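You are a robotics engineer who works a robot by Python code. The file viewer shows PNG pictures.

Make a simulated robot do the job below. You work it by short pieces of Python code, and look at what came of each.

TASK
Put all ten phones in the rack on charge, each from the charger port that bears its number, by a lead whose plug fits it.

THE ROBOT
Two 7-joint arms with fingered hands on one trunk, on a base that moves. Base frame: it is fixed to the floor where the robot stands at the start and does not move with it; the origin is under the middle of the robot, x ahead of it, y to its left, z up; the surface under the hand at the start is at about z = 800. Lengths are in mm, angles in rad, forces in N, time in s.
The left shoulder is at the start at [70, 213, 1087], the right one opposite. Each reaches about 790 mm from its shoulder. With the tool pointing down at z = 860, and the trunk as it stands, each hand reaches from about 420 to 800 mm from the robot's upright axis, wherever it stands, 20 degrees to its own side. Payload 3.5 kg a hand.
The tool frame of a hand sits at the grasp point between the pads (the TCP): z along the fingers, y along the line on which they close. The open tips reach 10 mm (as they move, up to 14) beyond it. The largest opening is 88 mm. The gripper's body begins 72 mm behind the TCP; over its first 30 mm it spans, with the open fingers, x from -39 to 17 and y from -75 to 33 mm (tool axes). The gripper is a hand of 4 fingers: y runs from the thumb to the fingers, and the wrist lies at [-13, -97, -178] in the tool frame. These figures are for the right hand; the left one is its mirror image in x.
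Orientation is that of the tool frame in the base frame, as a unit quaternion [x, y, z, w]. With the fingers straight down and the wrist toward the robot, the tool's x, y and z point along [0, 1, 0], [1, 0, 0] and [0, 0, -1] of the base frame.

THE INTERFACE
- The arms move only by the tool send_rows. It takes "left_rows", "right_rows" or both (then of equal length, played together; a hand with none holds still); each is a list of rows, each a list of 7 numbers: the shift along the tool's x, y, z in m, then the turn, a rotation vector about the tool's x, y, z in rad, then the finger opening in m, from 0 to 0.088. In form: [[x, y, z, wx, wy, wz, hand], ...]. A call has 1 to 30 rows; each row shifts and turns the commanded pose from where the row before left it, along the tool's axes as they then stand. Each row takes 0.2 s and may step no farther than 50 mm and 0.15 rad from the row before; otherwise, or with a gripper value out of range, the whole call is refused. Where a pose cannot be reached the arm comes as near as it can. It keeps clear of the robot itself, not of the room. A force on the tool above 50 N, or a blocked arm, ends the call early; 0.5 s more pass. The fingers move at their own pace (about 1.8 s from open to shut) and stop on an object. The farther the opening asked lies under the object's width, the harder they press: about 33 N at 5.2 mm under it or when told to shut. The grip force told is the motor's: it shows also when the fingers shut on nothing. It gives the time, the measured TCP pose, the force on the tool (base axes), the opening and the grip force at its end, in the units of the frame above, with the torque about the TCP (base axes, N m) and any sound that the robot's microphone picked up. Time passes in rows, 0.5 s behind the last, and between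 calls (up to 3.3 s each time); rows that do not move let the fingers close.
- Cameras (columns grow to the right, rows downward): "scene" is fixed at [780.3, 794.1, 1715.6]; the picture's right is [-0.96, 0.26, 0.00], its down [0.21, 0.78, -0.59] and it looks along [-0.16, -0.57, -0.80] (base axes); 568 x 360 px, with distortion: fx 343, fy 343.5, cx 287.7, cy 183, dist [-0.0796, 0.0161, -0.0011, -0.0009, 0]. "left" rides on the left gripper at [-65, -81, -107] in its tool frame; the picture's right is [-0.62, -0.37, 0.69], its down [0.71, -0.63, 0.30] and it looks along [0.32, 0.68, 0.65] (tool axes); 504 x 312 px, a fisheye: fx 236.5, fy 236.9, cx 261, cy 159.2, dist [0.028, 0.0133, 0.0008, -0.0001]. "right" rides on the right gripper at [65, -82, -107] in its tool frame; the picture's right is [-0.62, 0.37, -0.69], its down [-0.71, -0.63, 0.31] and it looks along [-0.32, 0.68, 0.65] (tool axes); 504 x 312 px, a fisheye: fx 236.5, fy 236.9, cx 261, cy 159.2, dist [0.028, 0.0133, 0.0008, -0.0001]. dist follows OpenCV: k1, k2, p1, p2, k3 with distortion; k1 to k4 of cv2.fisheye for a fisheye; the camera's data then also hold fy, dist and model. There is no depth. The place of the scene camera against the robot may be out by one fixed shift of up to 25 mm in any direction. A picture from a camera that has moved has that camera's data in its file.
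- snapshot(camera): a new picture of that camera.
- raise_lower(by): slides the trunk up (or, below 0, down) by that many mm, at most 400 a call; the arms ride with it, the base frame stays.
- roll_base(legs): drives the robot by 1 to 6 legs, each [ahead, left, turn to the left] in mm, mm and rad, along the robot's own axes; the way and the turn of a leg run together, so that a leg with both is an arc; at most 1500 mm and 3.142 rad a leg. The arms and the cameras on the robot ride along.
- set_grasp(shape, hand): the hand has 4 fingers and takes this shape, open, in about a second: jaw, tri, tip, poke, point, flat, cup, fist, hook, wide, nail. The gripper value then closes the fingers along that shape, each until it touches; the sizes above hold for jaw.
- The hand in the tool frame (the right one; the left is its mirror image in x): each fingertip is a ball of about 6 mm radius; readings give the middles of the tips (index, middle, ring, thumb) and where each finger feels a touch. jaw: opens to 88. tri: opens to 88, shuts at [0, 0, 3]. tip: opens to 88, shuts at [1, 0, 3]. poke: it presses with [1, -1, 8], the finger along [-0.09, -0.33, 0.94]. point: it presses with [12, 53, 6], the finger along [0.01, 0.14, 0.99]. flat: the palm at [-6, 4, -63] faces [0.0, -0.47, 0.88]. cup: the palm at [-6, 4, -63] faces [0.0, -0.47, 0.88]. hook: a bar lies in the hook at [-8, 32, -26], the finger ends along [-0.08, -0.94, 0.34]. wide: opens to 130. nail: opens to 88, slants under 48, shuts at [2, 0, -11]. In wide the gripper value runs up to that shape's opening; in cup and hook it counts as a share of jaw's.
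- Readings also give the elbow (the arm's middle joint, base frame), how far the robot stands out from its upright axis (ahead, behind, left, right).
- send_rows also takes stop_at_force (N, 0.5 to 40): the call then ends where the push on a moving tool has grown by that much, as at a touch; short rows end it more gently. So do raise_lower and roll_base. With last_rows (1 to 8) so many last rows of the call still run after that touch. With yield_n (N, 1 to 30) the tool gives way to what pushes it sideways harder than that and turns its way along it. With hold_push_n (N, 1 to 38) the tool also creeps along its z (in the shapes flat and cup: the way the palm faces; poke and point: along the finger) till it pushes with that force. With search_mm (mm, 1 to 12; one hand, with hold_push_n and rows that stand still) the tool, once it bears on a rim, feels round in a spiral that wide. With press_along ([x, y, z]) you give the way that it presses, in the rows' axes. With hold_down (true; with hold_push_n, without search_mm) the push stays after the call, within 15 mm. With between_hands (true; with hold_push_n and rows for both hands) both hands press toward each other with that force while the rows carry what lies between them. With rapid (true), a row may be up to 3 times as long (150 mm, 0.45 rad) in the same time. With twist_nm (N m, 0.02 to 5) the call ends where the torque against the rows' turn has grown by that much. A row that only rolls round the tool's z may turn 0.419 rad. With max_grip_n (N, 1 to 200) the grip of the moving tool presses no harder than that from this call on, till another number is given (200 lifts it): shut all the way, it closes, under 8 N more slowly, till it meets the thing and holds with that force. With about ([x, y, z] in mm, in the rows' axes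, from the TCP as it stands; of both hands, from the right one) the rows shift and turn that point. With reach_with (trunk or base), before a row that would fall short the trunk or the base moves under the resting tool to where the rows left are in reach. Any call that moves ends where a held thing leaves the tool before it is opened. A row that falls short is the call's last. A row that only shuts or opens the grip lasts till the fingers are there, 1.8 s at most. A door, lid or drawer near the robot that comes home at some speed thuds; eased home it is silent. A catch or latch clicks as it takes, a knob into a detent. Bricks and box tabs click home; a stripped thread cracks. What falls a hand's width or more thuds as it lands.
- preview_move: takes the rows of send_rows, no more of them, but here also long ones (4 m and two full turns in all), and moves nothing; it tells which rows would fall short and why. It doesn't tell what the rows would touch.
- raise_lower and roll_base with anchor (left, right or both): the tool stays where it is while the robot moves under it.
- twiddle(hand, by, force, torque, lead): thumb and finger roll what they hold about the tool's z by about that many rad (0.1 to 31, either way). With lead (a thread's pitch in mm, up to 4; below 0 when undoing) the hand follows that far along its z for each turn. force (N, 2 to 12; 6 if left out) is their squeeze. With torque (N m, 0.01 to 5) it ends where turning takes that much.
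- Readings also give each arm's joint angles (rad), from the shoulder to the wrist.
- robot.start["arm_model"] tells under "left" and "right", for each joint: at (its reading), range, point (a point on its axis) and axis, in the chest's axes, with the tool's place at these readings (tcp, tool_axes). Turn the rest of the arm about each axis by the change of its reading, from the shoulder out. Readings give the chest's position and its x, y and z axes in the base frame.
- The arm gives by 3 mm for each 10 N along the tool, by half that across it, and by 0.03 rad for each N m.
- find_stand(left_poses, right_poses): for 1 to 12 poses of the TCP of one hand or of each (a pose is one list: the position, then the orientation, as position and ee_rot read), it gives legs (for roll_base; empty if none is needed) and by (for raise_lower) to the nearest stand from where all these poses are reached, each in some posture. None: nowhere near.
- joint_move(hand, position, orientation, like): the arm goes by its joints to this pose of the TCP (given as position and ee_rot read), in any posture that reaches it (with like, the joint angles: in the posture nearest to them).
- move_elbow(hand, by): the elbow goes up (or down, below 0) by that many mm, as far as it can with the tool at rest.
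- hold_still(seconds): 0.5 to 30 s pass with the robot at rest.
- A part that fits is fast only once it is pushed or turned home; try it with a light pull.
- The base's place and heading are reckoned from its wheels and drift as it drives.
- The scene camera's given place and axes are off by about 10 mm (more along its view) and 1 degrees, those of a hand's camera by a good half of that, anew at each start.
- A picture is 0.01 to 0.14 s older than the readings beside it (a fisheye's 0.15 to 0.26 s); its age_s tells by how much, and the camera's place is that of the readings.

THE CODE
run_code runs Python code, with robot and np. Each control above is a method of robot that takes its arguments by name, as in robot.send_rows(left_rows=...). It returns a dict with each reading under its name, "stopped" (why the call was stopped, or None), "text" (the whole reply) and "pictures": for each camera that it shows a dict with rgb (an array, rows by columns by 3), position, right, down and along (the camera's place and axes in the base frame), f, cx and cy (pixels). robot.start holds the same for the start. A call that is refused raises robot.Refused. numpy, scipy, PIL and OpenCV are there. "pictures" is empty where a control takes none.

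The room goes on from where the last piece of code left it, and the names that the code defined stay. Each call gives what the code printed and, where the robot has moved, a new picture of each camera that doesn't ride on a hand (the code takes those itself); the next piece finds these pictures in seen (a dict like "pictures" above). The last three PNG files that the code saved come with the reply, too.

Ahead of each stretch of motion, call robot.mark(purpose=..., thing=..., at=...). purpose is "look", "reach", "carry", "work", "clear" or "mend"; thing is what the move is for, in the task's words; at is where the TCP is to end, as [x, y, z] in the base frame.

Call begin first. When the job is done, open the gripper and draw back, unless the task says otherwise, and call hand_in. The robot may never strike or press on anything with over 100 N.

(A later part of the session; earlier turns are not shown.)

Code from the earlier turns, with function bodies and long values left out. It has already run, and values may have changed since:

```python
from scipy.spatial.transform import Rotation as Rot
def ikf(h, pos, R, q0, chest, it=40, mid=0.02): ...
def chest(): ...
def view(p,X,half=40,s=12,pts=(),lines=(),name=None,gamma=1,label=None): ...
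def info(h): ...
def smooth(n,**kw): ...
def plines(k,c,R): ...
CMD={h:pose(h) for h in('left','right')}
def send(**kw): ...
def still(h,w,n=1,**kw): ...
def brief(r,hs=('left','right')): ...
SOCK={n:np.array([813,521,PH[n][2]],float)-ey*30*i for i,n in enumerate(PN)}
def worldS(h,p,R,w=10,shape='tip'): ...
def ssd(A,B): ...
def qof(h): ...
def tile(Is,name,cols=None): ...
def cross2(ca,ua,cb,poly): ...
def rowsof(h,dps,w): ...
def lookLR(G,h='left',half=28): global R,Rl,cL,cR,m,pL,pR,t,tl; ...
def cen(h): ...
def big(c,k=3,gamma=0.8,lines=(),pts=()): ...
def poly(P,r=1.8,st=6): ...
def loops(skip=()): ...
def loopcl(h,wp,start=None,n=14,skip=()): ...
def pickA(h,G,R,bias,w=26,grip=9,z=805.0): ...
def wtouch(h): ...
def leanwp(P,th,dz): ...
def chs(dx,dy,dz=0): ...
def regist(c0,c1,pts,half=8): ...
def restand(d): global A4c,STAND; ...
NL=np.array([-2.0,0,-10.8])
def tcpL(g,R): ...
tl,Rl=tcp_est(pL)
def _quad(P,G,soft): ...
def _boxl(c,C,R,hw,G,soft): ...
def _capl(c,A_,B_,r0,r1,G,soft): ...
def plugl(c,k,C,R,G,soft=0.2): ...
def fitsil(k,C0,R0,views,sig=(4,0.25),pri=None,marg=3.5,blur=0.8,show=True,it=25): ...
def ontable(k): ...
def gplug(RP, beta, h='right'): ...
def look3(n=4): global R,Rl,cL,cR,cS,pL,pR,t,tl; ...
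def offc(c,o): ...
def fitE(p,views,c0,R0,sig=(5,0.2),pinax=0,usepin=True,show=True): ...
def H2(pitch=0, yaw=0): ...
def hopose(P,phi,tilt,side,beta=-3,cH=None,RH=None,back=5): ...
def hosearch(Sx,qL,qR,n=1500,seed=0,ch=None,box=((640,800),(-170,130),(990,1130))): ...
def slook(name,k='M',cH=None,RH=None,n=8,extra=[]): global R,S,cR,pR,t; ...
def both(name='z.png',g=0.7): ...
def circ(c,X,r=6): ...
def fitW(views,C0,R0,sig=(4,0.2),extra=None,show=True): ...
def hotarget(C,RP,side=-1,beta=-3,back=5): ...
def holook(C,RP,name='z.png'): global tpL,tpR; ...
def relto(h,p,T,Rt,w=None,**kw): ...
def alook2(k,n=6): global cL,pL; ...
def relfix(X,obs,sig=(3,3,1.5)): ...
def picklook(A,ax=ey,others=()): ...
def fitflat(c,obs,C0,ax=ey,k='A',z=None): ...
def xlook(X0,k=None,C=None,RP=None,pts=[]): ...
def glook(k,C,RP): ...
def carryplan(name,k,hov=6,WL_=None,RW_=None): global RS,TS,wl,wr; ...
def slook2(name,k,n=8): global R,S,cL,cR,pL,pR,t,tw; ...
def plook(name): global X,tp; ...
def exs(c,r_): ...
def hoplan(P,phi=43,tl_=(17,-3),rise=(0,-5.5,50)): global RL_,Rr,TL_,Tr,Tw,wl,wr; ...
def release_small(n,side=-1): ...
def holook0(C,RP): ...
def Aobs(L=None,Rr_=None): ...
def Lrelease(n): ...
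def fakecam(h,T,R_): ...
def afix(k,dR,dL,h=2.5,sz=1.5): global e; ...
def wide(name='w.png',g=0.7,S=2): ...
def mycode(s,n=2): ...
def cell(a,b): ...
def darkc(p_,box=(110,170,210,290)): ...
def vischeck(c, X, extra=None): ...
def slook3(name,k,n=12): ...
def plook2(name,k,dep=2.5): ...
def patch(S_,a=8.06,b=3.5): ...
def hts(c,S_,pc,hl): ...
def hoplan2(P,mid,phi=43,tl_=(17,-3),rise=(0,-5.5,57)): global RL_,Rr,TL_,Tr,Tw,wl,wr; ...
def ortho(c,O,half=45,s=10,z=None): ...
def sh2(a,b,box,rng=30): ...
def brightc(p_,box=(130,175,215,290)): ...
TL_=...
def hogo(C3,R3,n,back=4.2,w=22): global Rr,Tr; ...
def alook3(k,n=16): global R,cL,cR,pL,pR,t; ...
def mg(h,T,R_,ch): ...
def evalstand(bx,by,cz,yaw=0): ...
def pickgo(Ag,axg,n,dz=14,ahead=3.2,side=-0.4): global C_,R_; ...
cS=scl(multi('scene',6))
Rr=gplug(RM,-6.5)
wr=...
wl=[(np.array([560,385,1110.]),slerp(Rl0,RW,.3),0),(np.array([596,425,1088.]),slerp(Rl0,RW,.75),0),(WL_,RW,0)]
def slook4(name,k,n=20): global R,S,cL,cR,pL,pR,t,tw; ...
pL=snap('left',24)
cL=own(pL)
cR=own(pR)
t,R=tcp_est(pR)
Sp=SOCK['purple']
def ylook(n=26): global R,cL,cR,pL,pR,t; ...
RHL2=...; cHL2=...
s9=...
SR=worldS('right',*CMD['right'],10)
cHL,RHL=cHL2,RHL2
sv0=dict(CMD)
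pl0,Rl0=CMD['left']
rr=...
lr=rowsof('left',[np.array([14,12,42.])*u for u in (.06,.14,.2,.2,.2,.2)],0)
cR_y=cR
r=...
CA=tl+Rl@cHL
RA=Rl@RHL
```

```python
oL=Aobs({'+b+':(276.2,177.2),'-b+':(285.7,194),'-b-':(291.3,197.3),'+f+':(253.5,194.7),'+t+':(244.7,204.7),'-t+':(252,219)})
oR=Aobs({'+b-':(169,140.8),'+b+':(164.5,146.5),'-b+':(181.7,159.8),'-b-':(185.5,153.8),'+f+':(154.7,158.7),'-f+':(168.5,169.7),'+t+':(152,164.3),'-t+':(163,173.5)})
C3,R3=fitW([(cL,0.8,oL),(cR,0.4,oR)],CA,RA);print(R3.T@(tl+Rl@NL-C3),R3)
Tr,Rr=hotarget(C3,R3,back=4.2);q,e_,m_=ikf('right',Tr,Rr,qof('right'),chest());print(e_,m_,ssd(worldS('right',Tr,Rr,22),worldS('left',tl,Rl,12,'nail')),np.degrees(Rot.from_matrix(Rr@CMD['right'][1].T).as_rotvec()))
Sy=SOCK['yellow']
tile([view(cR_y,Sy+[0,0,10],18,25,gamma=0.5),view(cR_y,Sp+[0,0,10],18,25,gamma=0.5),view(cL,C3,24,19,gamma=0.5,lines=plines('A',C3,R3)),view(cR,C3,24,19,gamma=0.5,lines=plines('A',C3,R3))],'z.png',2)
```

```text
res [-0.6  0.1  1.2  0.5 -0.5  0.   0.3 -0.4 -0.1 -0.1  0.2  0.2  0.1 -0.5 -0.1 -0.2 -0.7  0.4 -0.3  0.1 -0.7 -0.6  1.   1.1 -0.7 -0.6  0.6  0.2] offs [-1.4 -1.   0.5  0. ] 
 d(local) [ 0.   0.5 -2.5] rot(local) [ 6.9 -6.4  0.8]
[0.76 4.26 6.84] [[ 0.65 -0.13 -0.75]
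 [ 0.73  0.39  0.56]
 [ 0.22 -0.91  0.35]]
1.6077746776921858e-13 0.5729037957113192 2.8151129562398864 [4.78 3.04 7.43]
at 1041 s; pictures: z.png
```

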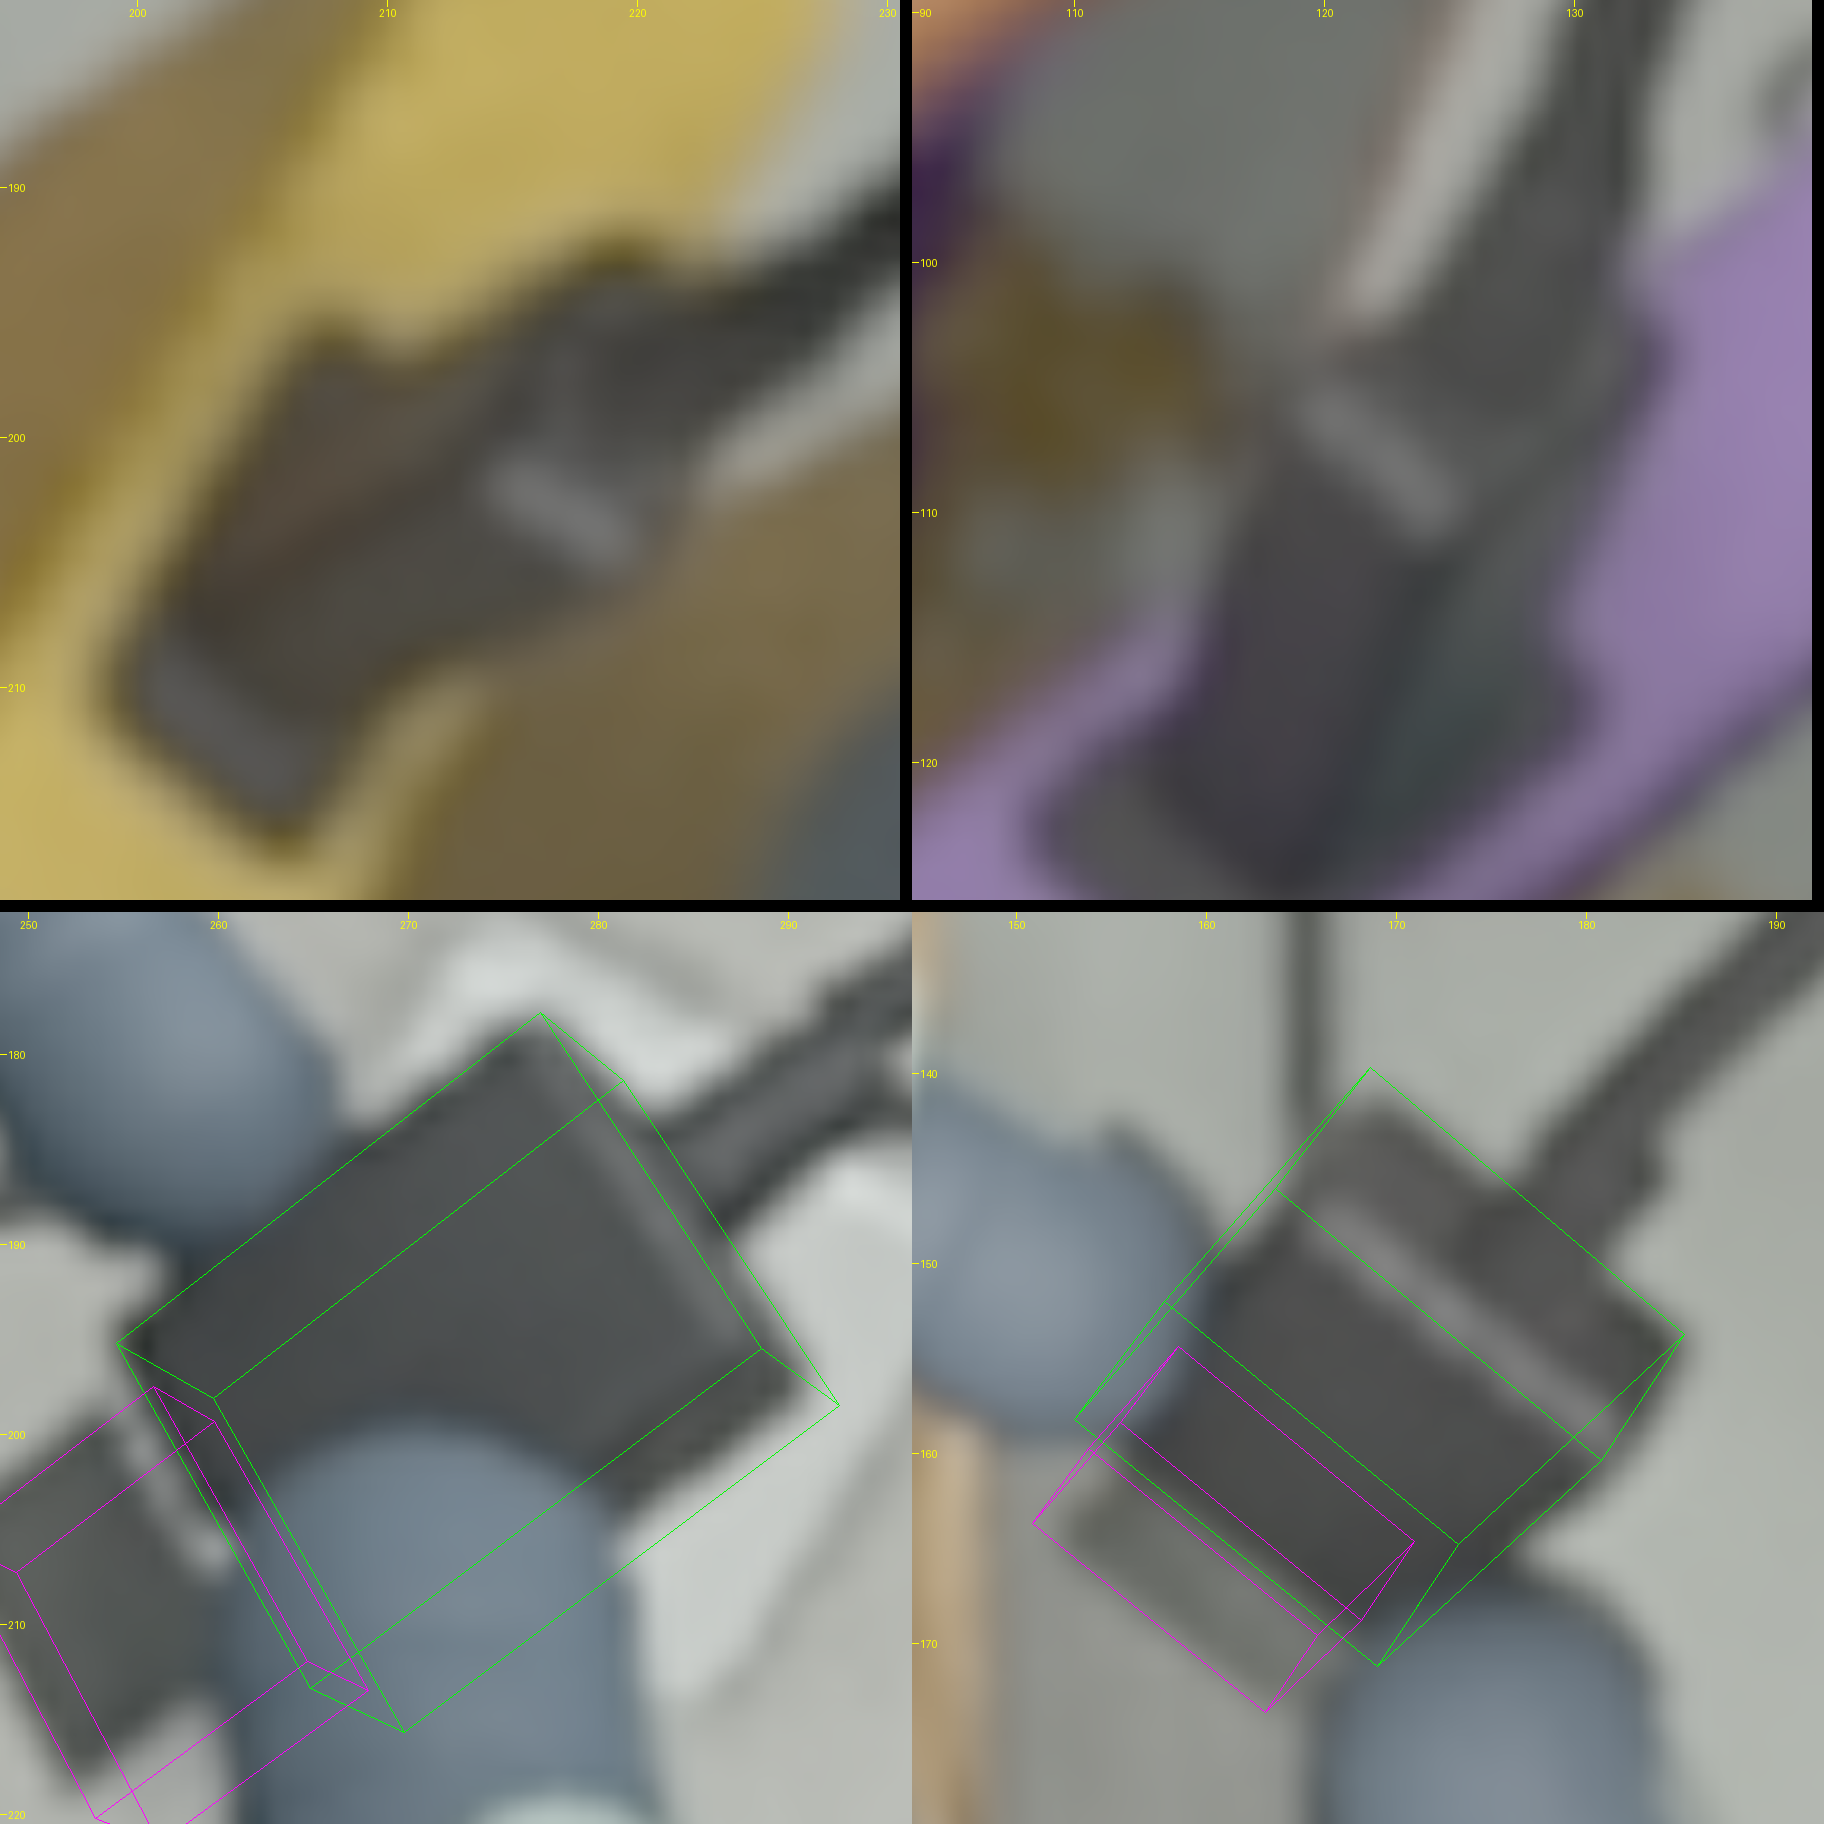

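```python
hts(cR_y,Sy,[((1,1),(207,194.3)),((-1,1),(197.8,210.5)),((-1,-1),(206,217.5))],np.array([217.2,203.3]))
hts(cR_y,Sp,[((-1,1),(107.5,122.3)),((1,-1),(131.9,118.5))],np.array([122.3,108.]))
hogo(C3,R3,9)
```

```text
[-1.  -0.5] [ 0.5  0.8  0.2  0.3 -0.8 -1. ] h [19.16] [-0.1 -0.1]
[-1.8 -2.8] [ 0.9  0.9 -1.  -1. ] h [18.92] [-0.4 -0.2]
t 1043.3 stopped=None
 right p=[729.0, 205.3, 1092.2] F=[-0.07, -0.12, -0.02] w=20.5 g=0.1 q=[ 2.41  0.29  0.54  1.32  0.77 -0.62  0.27]
  err right [ 1.4 -1.6  0.9] [-0.  -0.2 -0.1]
  tips [[-3.1, 13.3, -9.8], [-0.3, -11.4, -13.1]] mid [ 722.2  216.3 1083.5] touch [[0.0, 9.0, -7.3], None, None, [0.9, -7.5, -6.4]]
R pinch in plug [-0.3 -5.4 -0.8]
at 1043 s; pictures: scene, z.png
```

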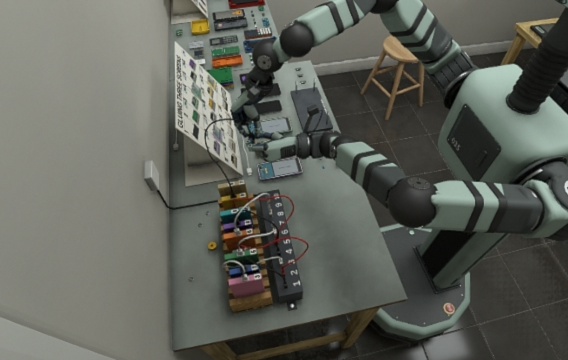

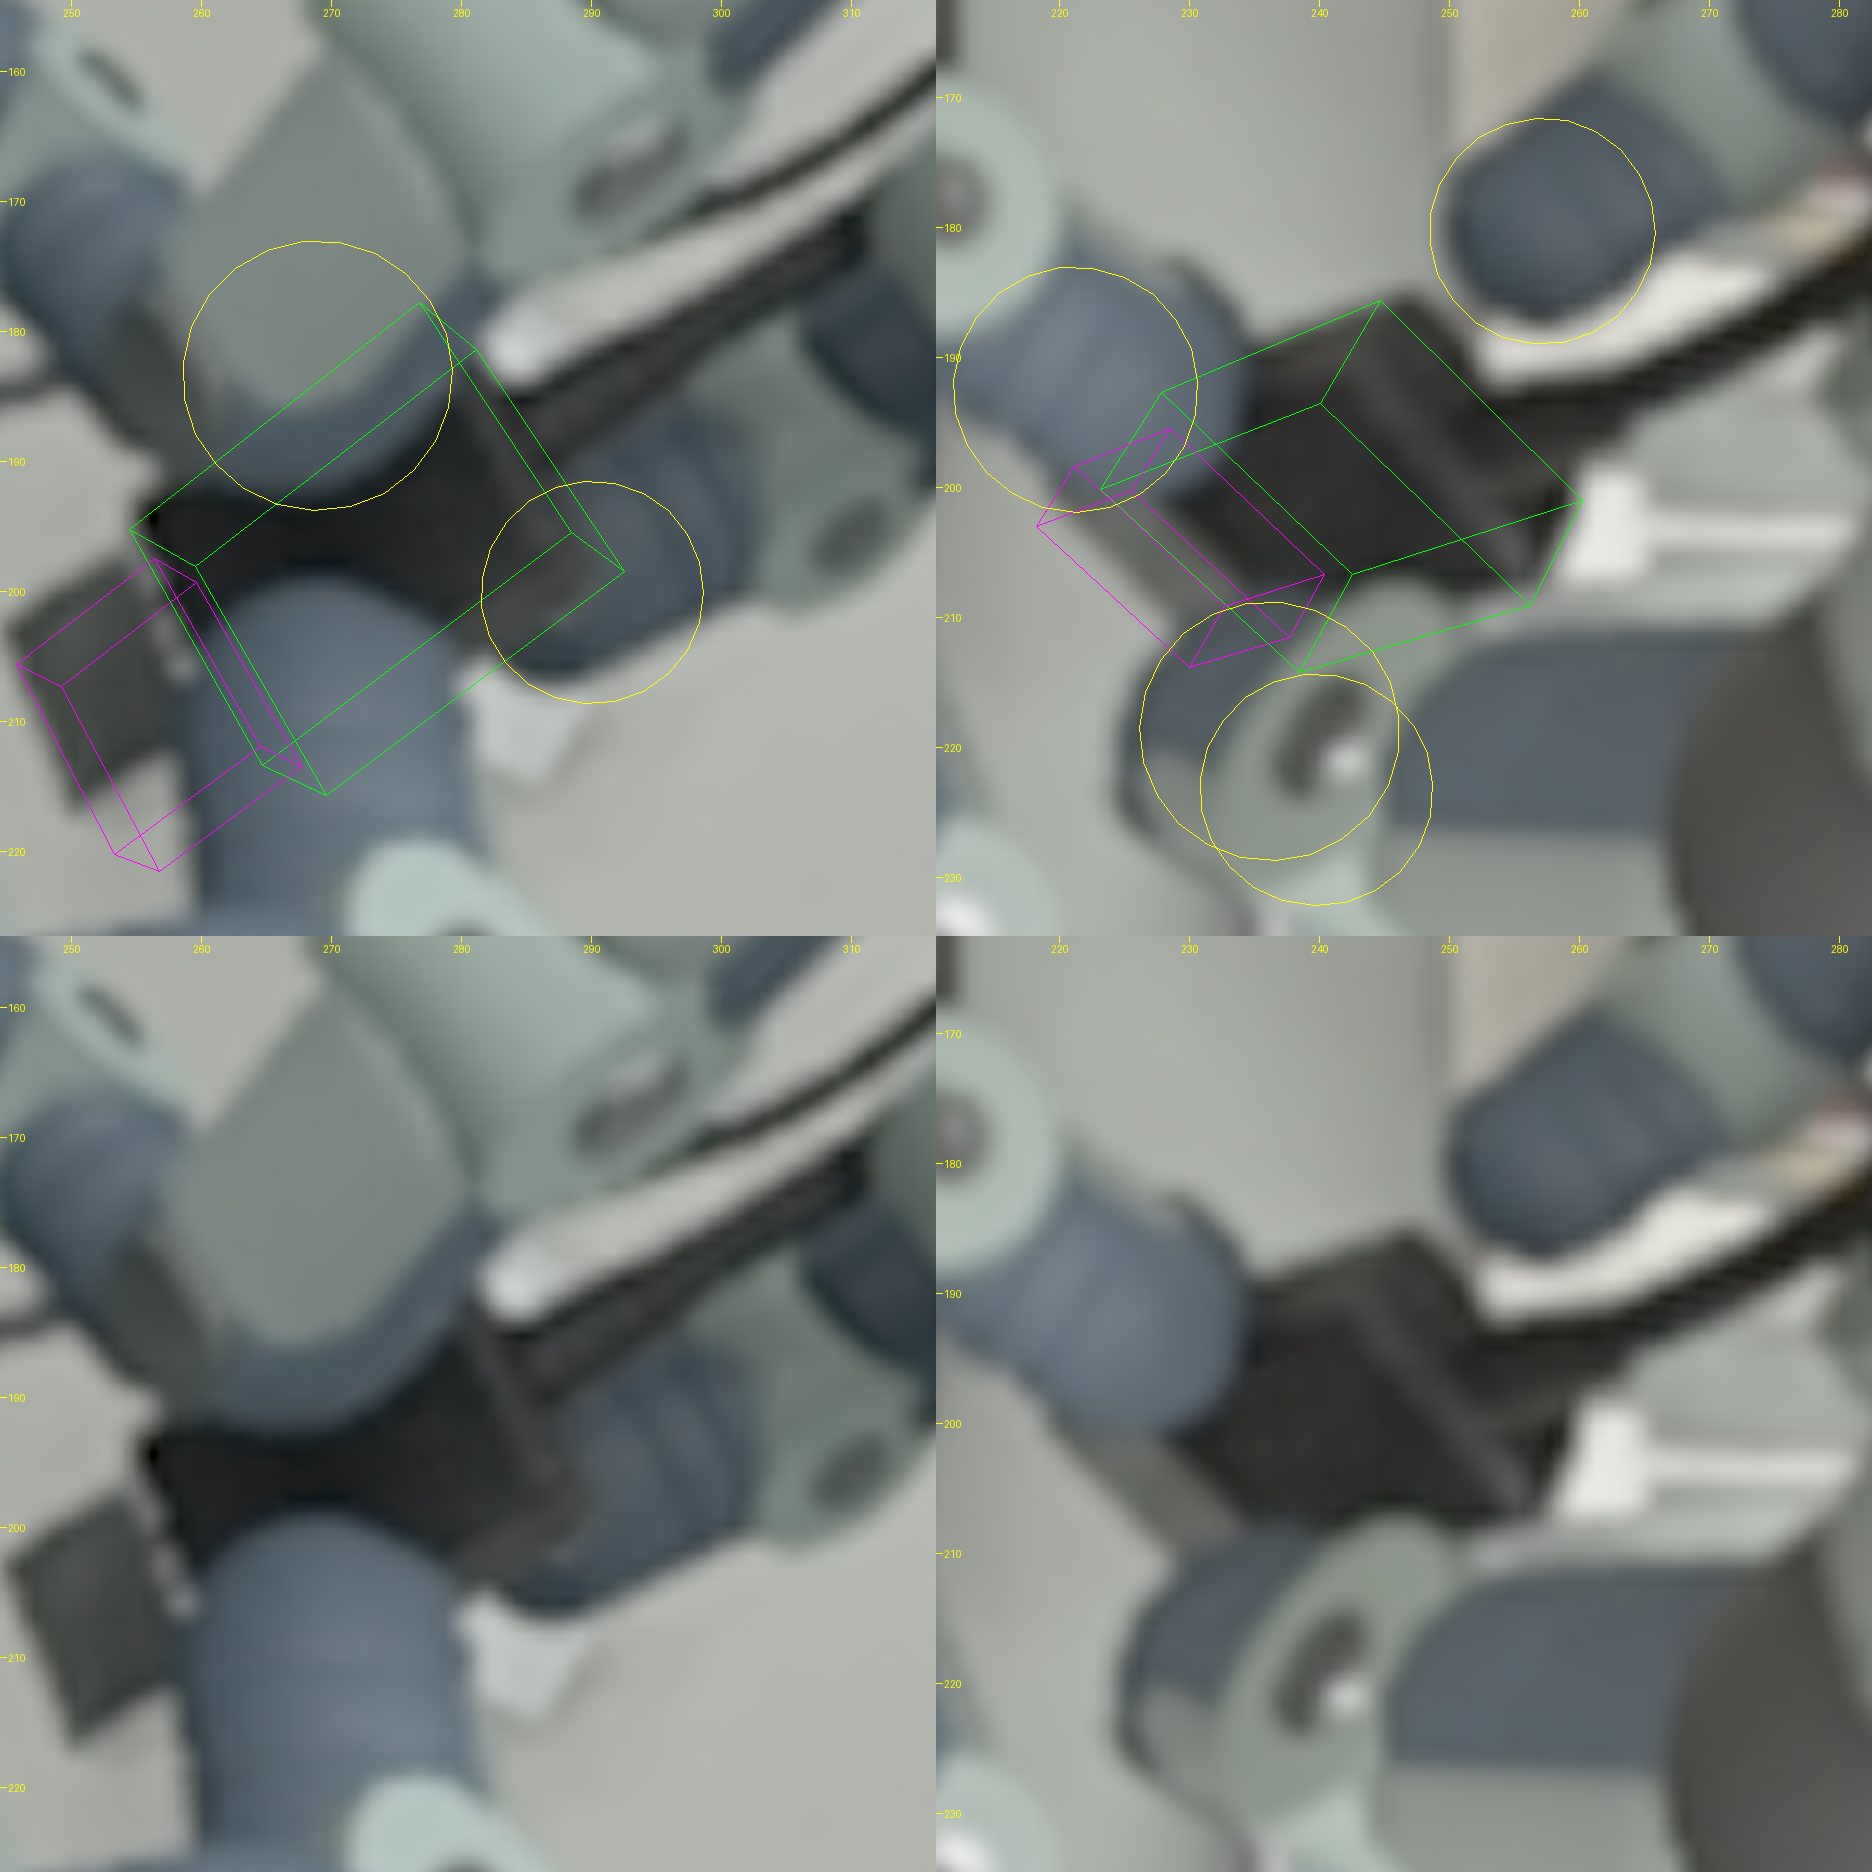

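```python
dv=Rr[:,2]*0.3+Rr[:,0]*0.0-Rr[:,1]*0.5
r=send(right_rows=rowsof('right',[dv],22)+rowsof('right',[dv*0]*3,0),max_grip_n=10);brief(r,['right','left']);info('right');look3(8);holook(C3,R3)
```

```text
t 1045.4 stopped=None
 right p=[728.5, 206.0, 1091.9] F=[0.42, -1.41, -0.21] w=0.2 g=10.1 q=[ 2.41  0.29  0.54  1.33  0.77 -0.61  0.27]
   touch [[3.5, 3.9, 3.6], None, None, [0.8, -4.9, 2.9]]
 left p=[729.4, 208.4, 1080.4] F=[-0.59, 1.11, 0.05] w=12.8 g=7.1 q=[ 1.67 -0.17  1.21  1.35  0.29  1.3   0.42]
   touch [[0.6, 8.7, -7.2], None, None, [1.0, -6.8, -5.9]]
  tips [[3.2, 6.4, 4.5], [0.1, -8.6, 2.8]] mid [ 728.4  209.3 1089.4] touch [[3.5, 3.9, 3.6], None, None, [0.8, -4.9, 2.9]]
R pinch in plug [ 1.1 -4.2  0.2]
at 1045 s; pictures: scene, z.png
```

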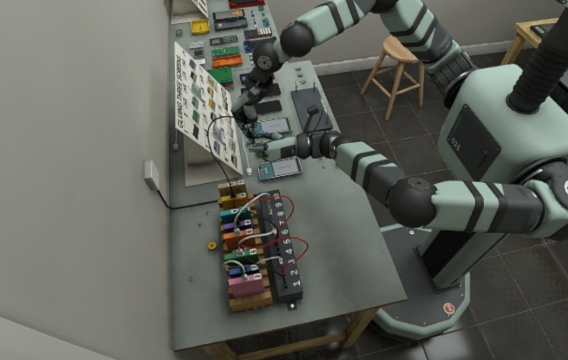

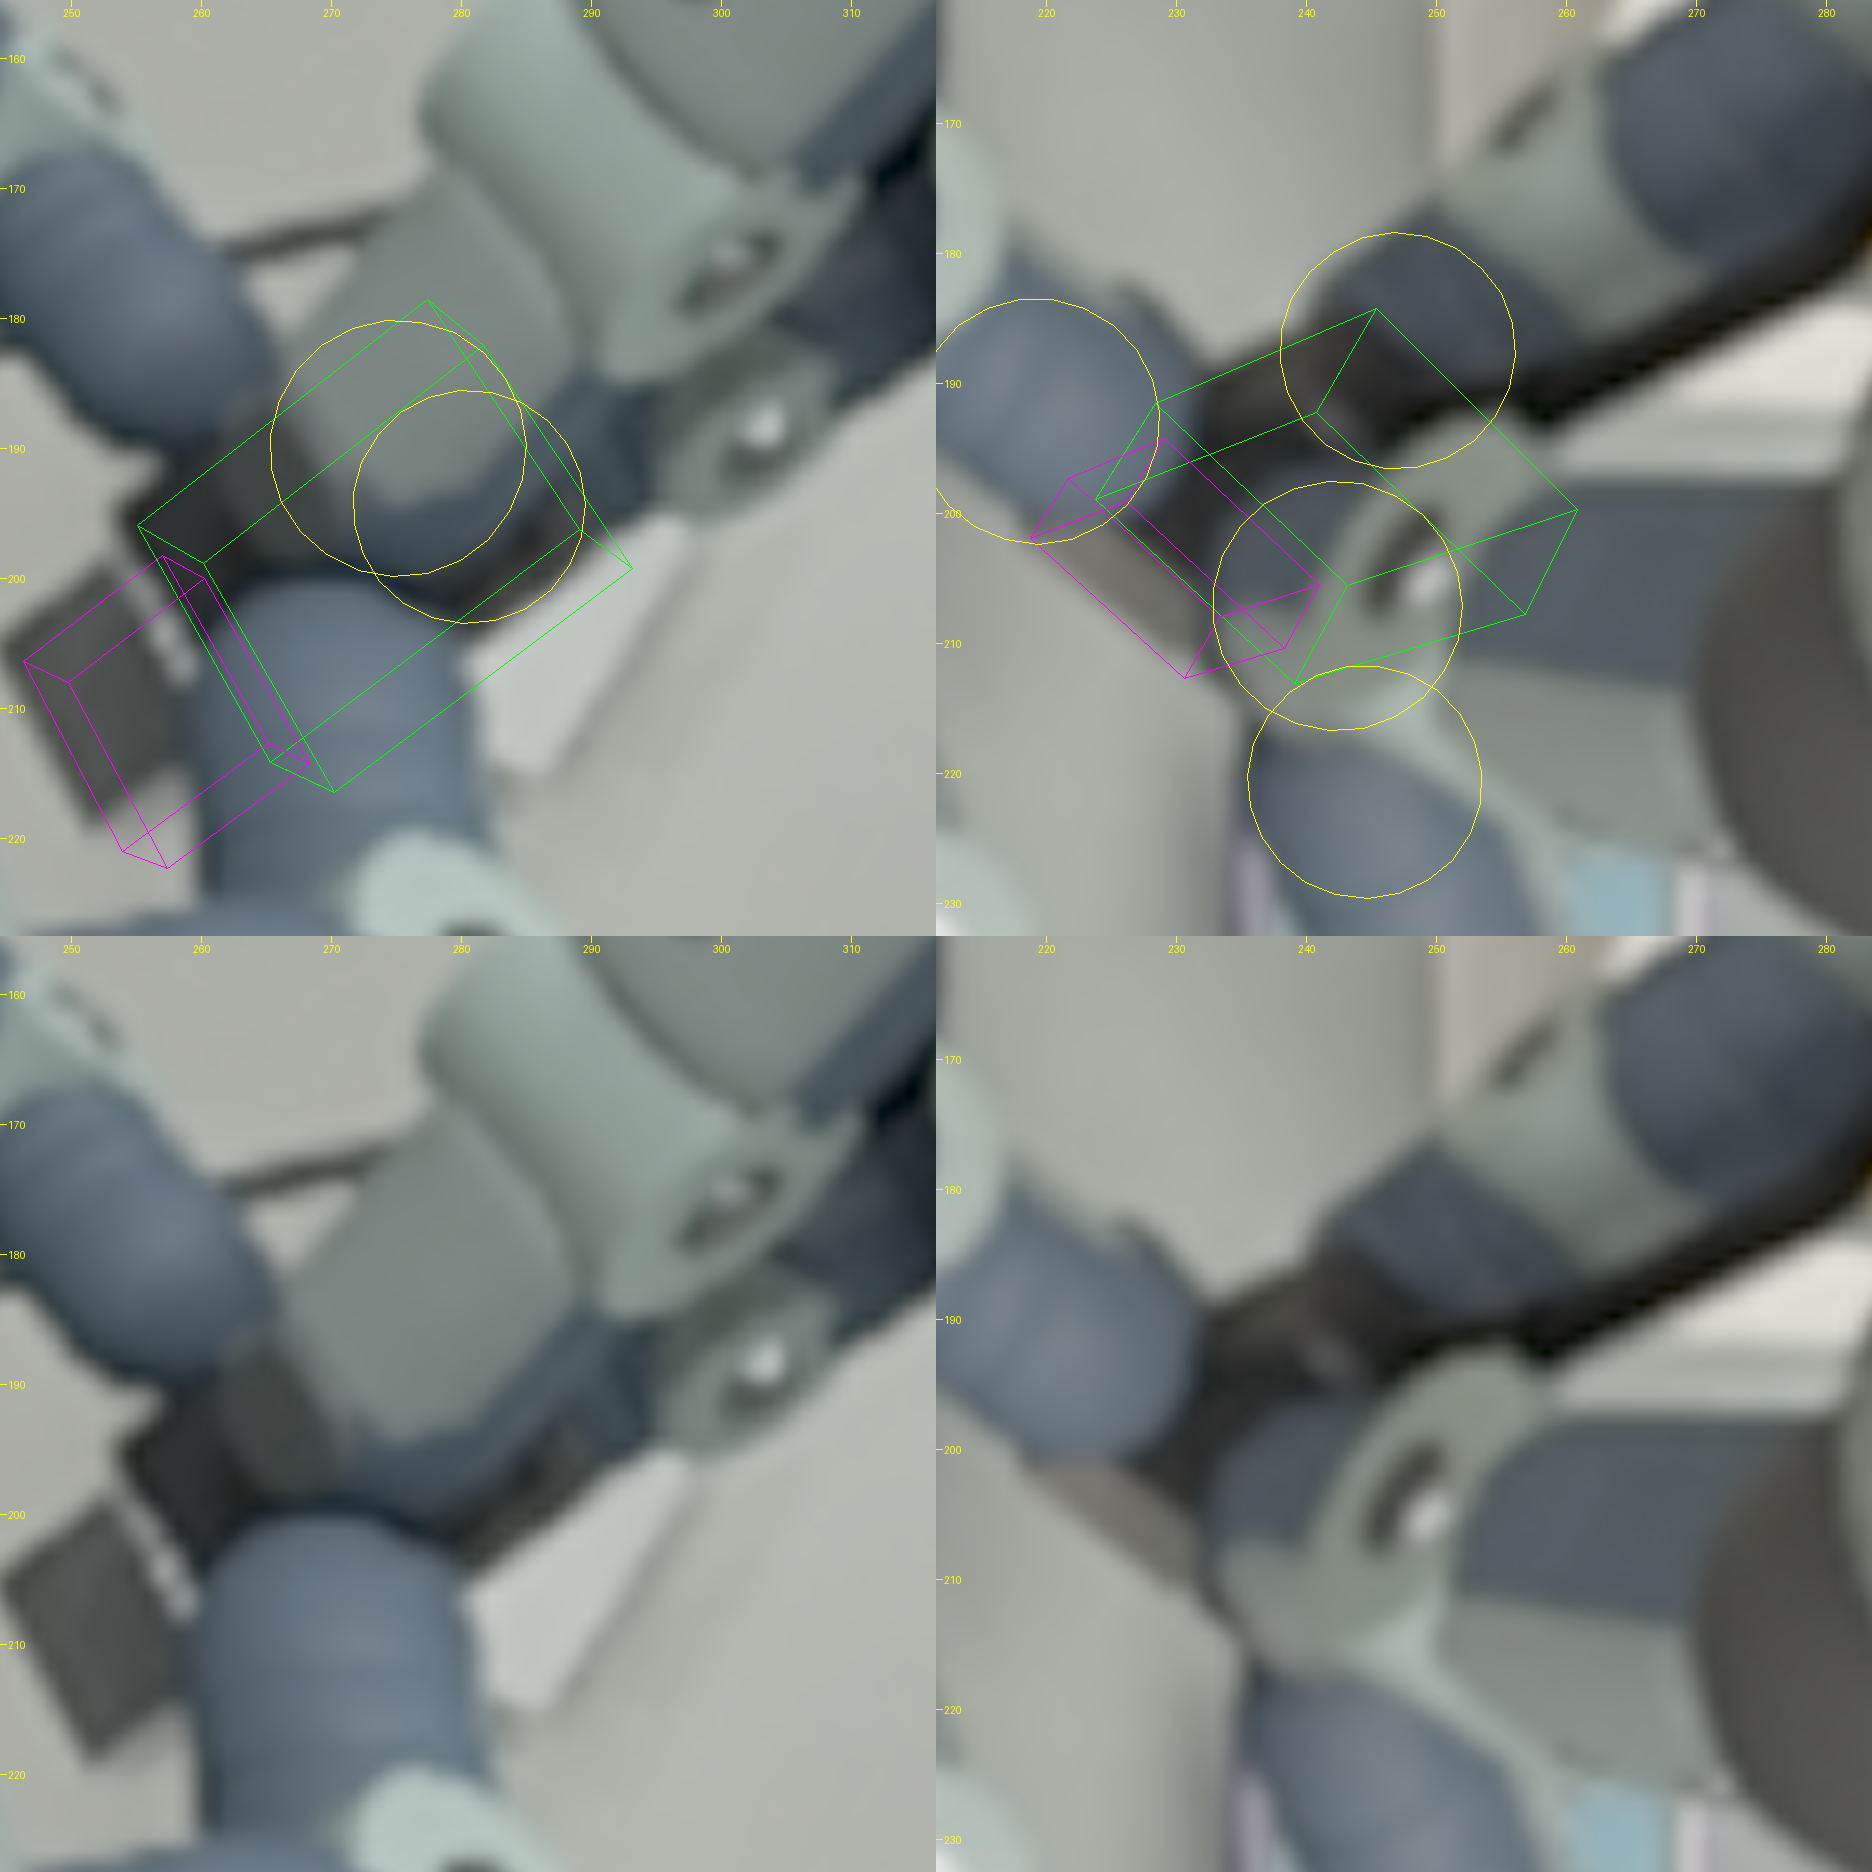

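```python
cHA=R.T@(C3-t);RHA=R.T@R3
r=Lrelease(9);r=still('right',0,2);look3(12)
tile([view(cL,t+R@cHA,22,20,gamma=0.55,lines=plines('A',t+R@cHA,R@RHA)),view(cR,(238,198),26,17,gamma=0.5,lines=plines('A',t+R@cHA,R@RHA)),view(cL,t+R@cHA,22,20,gamma=0.45),view(cR,(238,198),26,17,gamma=0.4)],'z.png',2);wide()
```

```text
t 1048.5 stopped=None
 right p=[727.8, 206.2, 1092.2] F=[0.1, -0.4, -0.4] w=0.2 g=9.6 q=[ 2.41  0.29  0.54  1.33  0.77 -0.61  0.27]
   touch [[1.5, 4.6, 3.9], None, None, [-1.6, -3.6, 2.8]]
  tips [[3.2, 5.3, 4.5], [-2.3, -6.2, 2.5]] mid [ 727.4  208.3 1089.3] touch [[1.5, 4.6, 3.9], None, None, [-1.6, -3.6, 2.8]]
None
at 1049 s; pictures: scene, z.png, w.png
```

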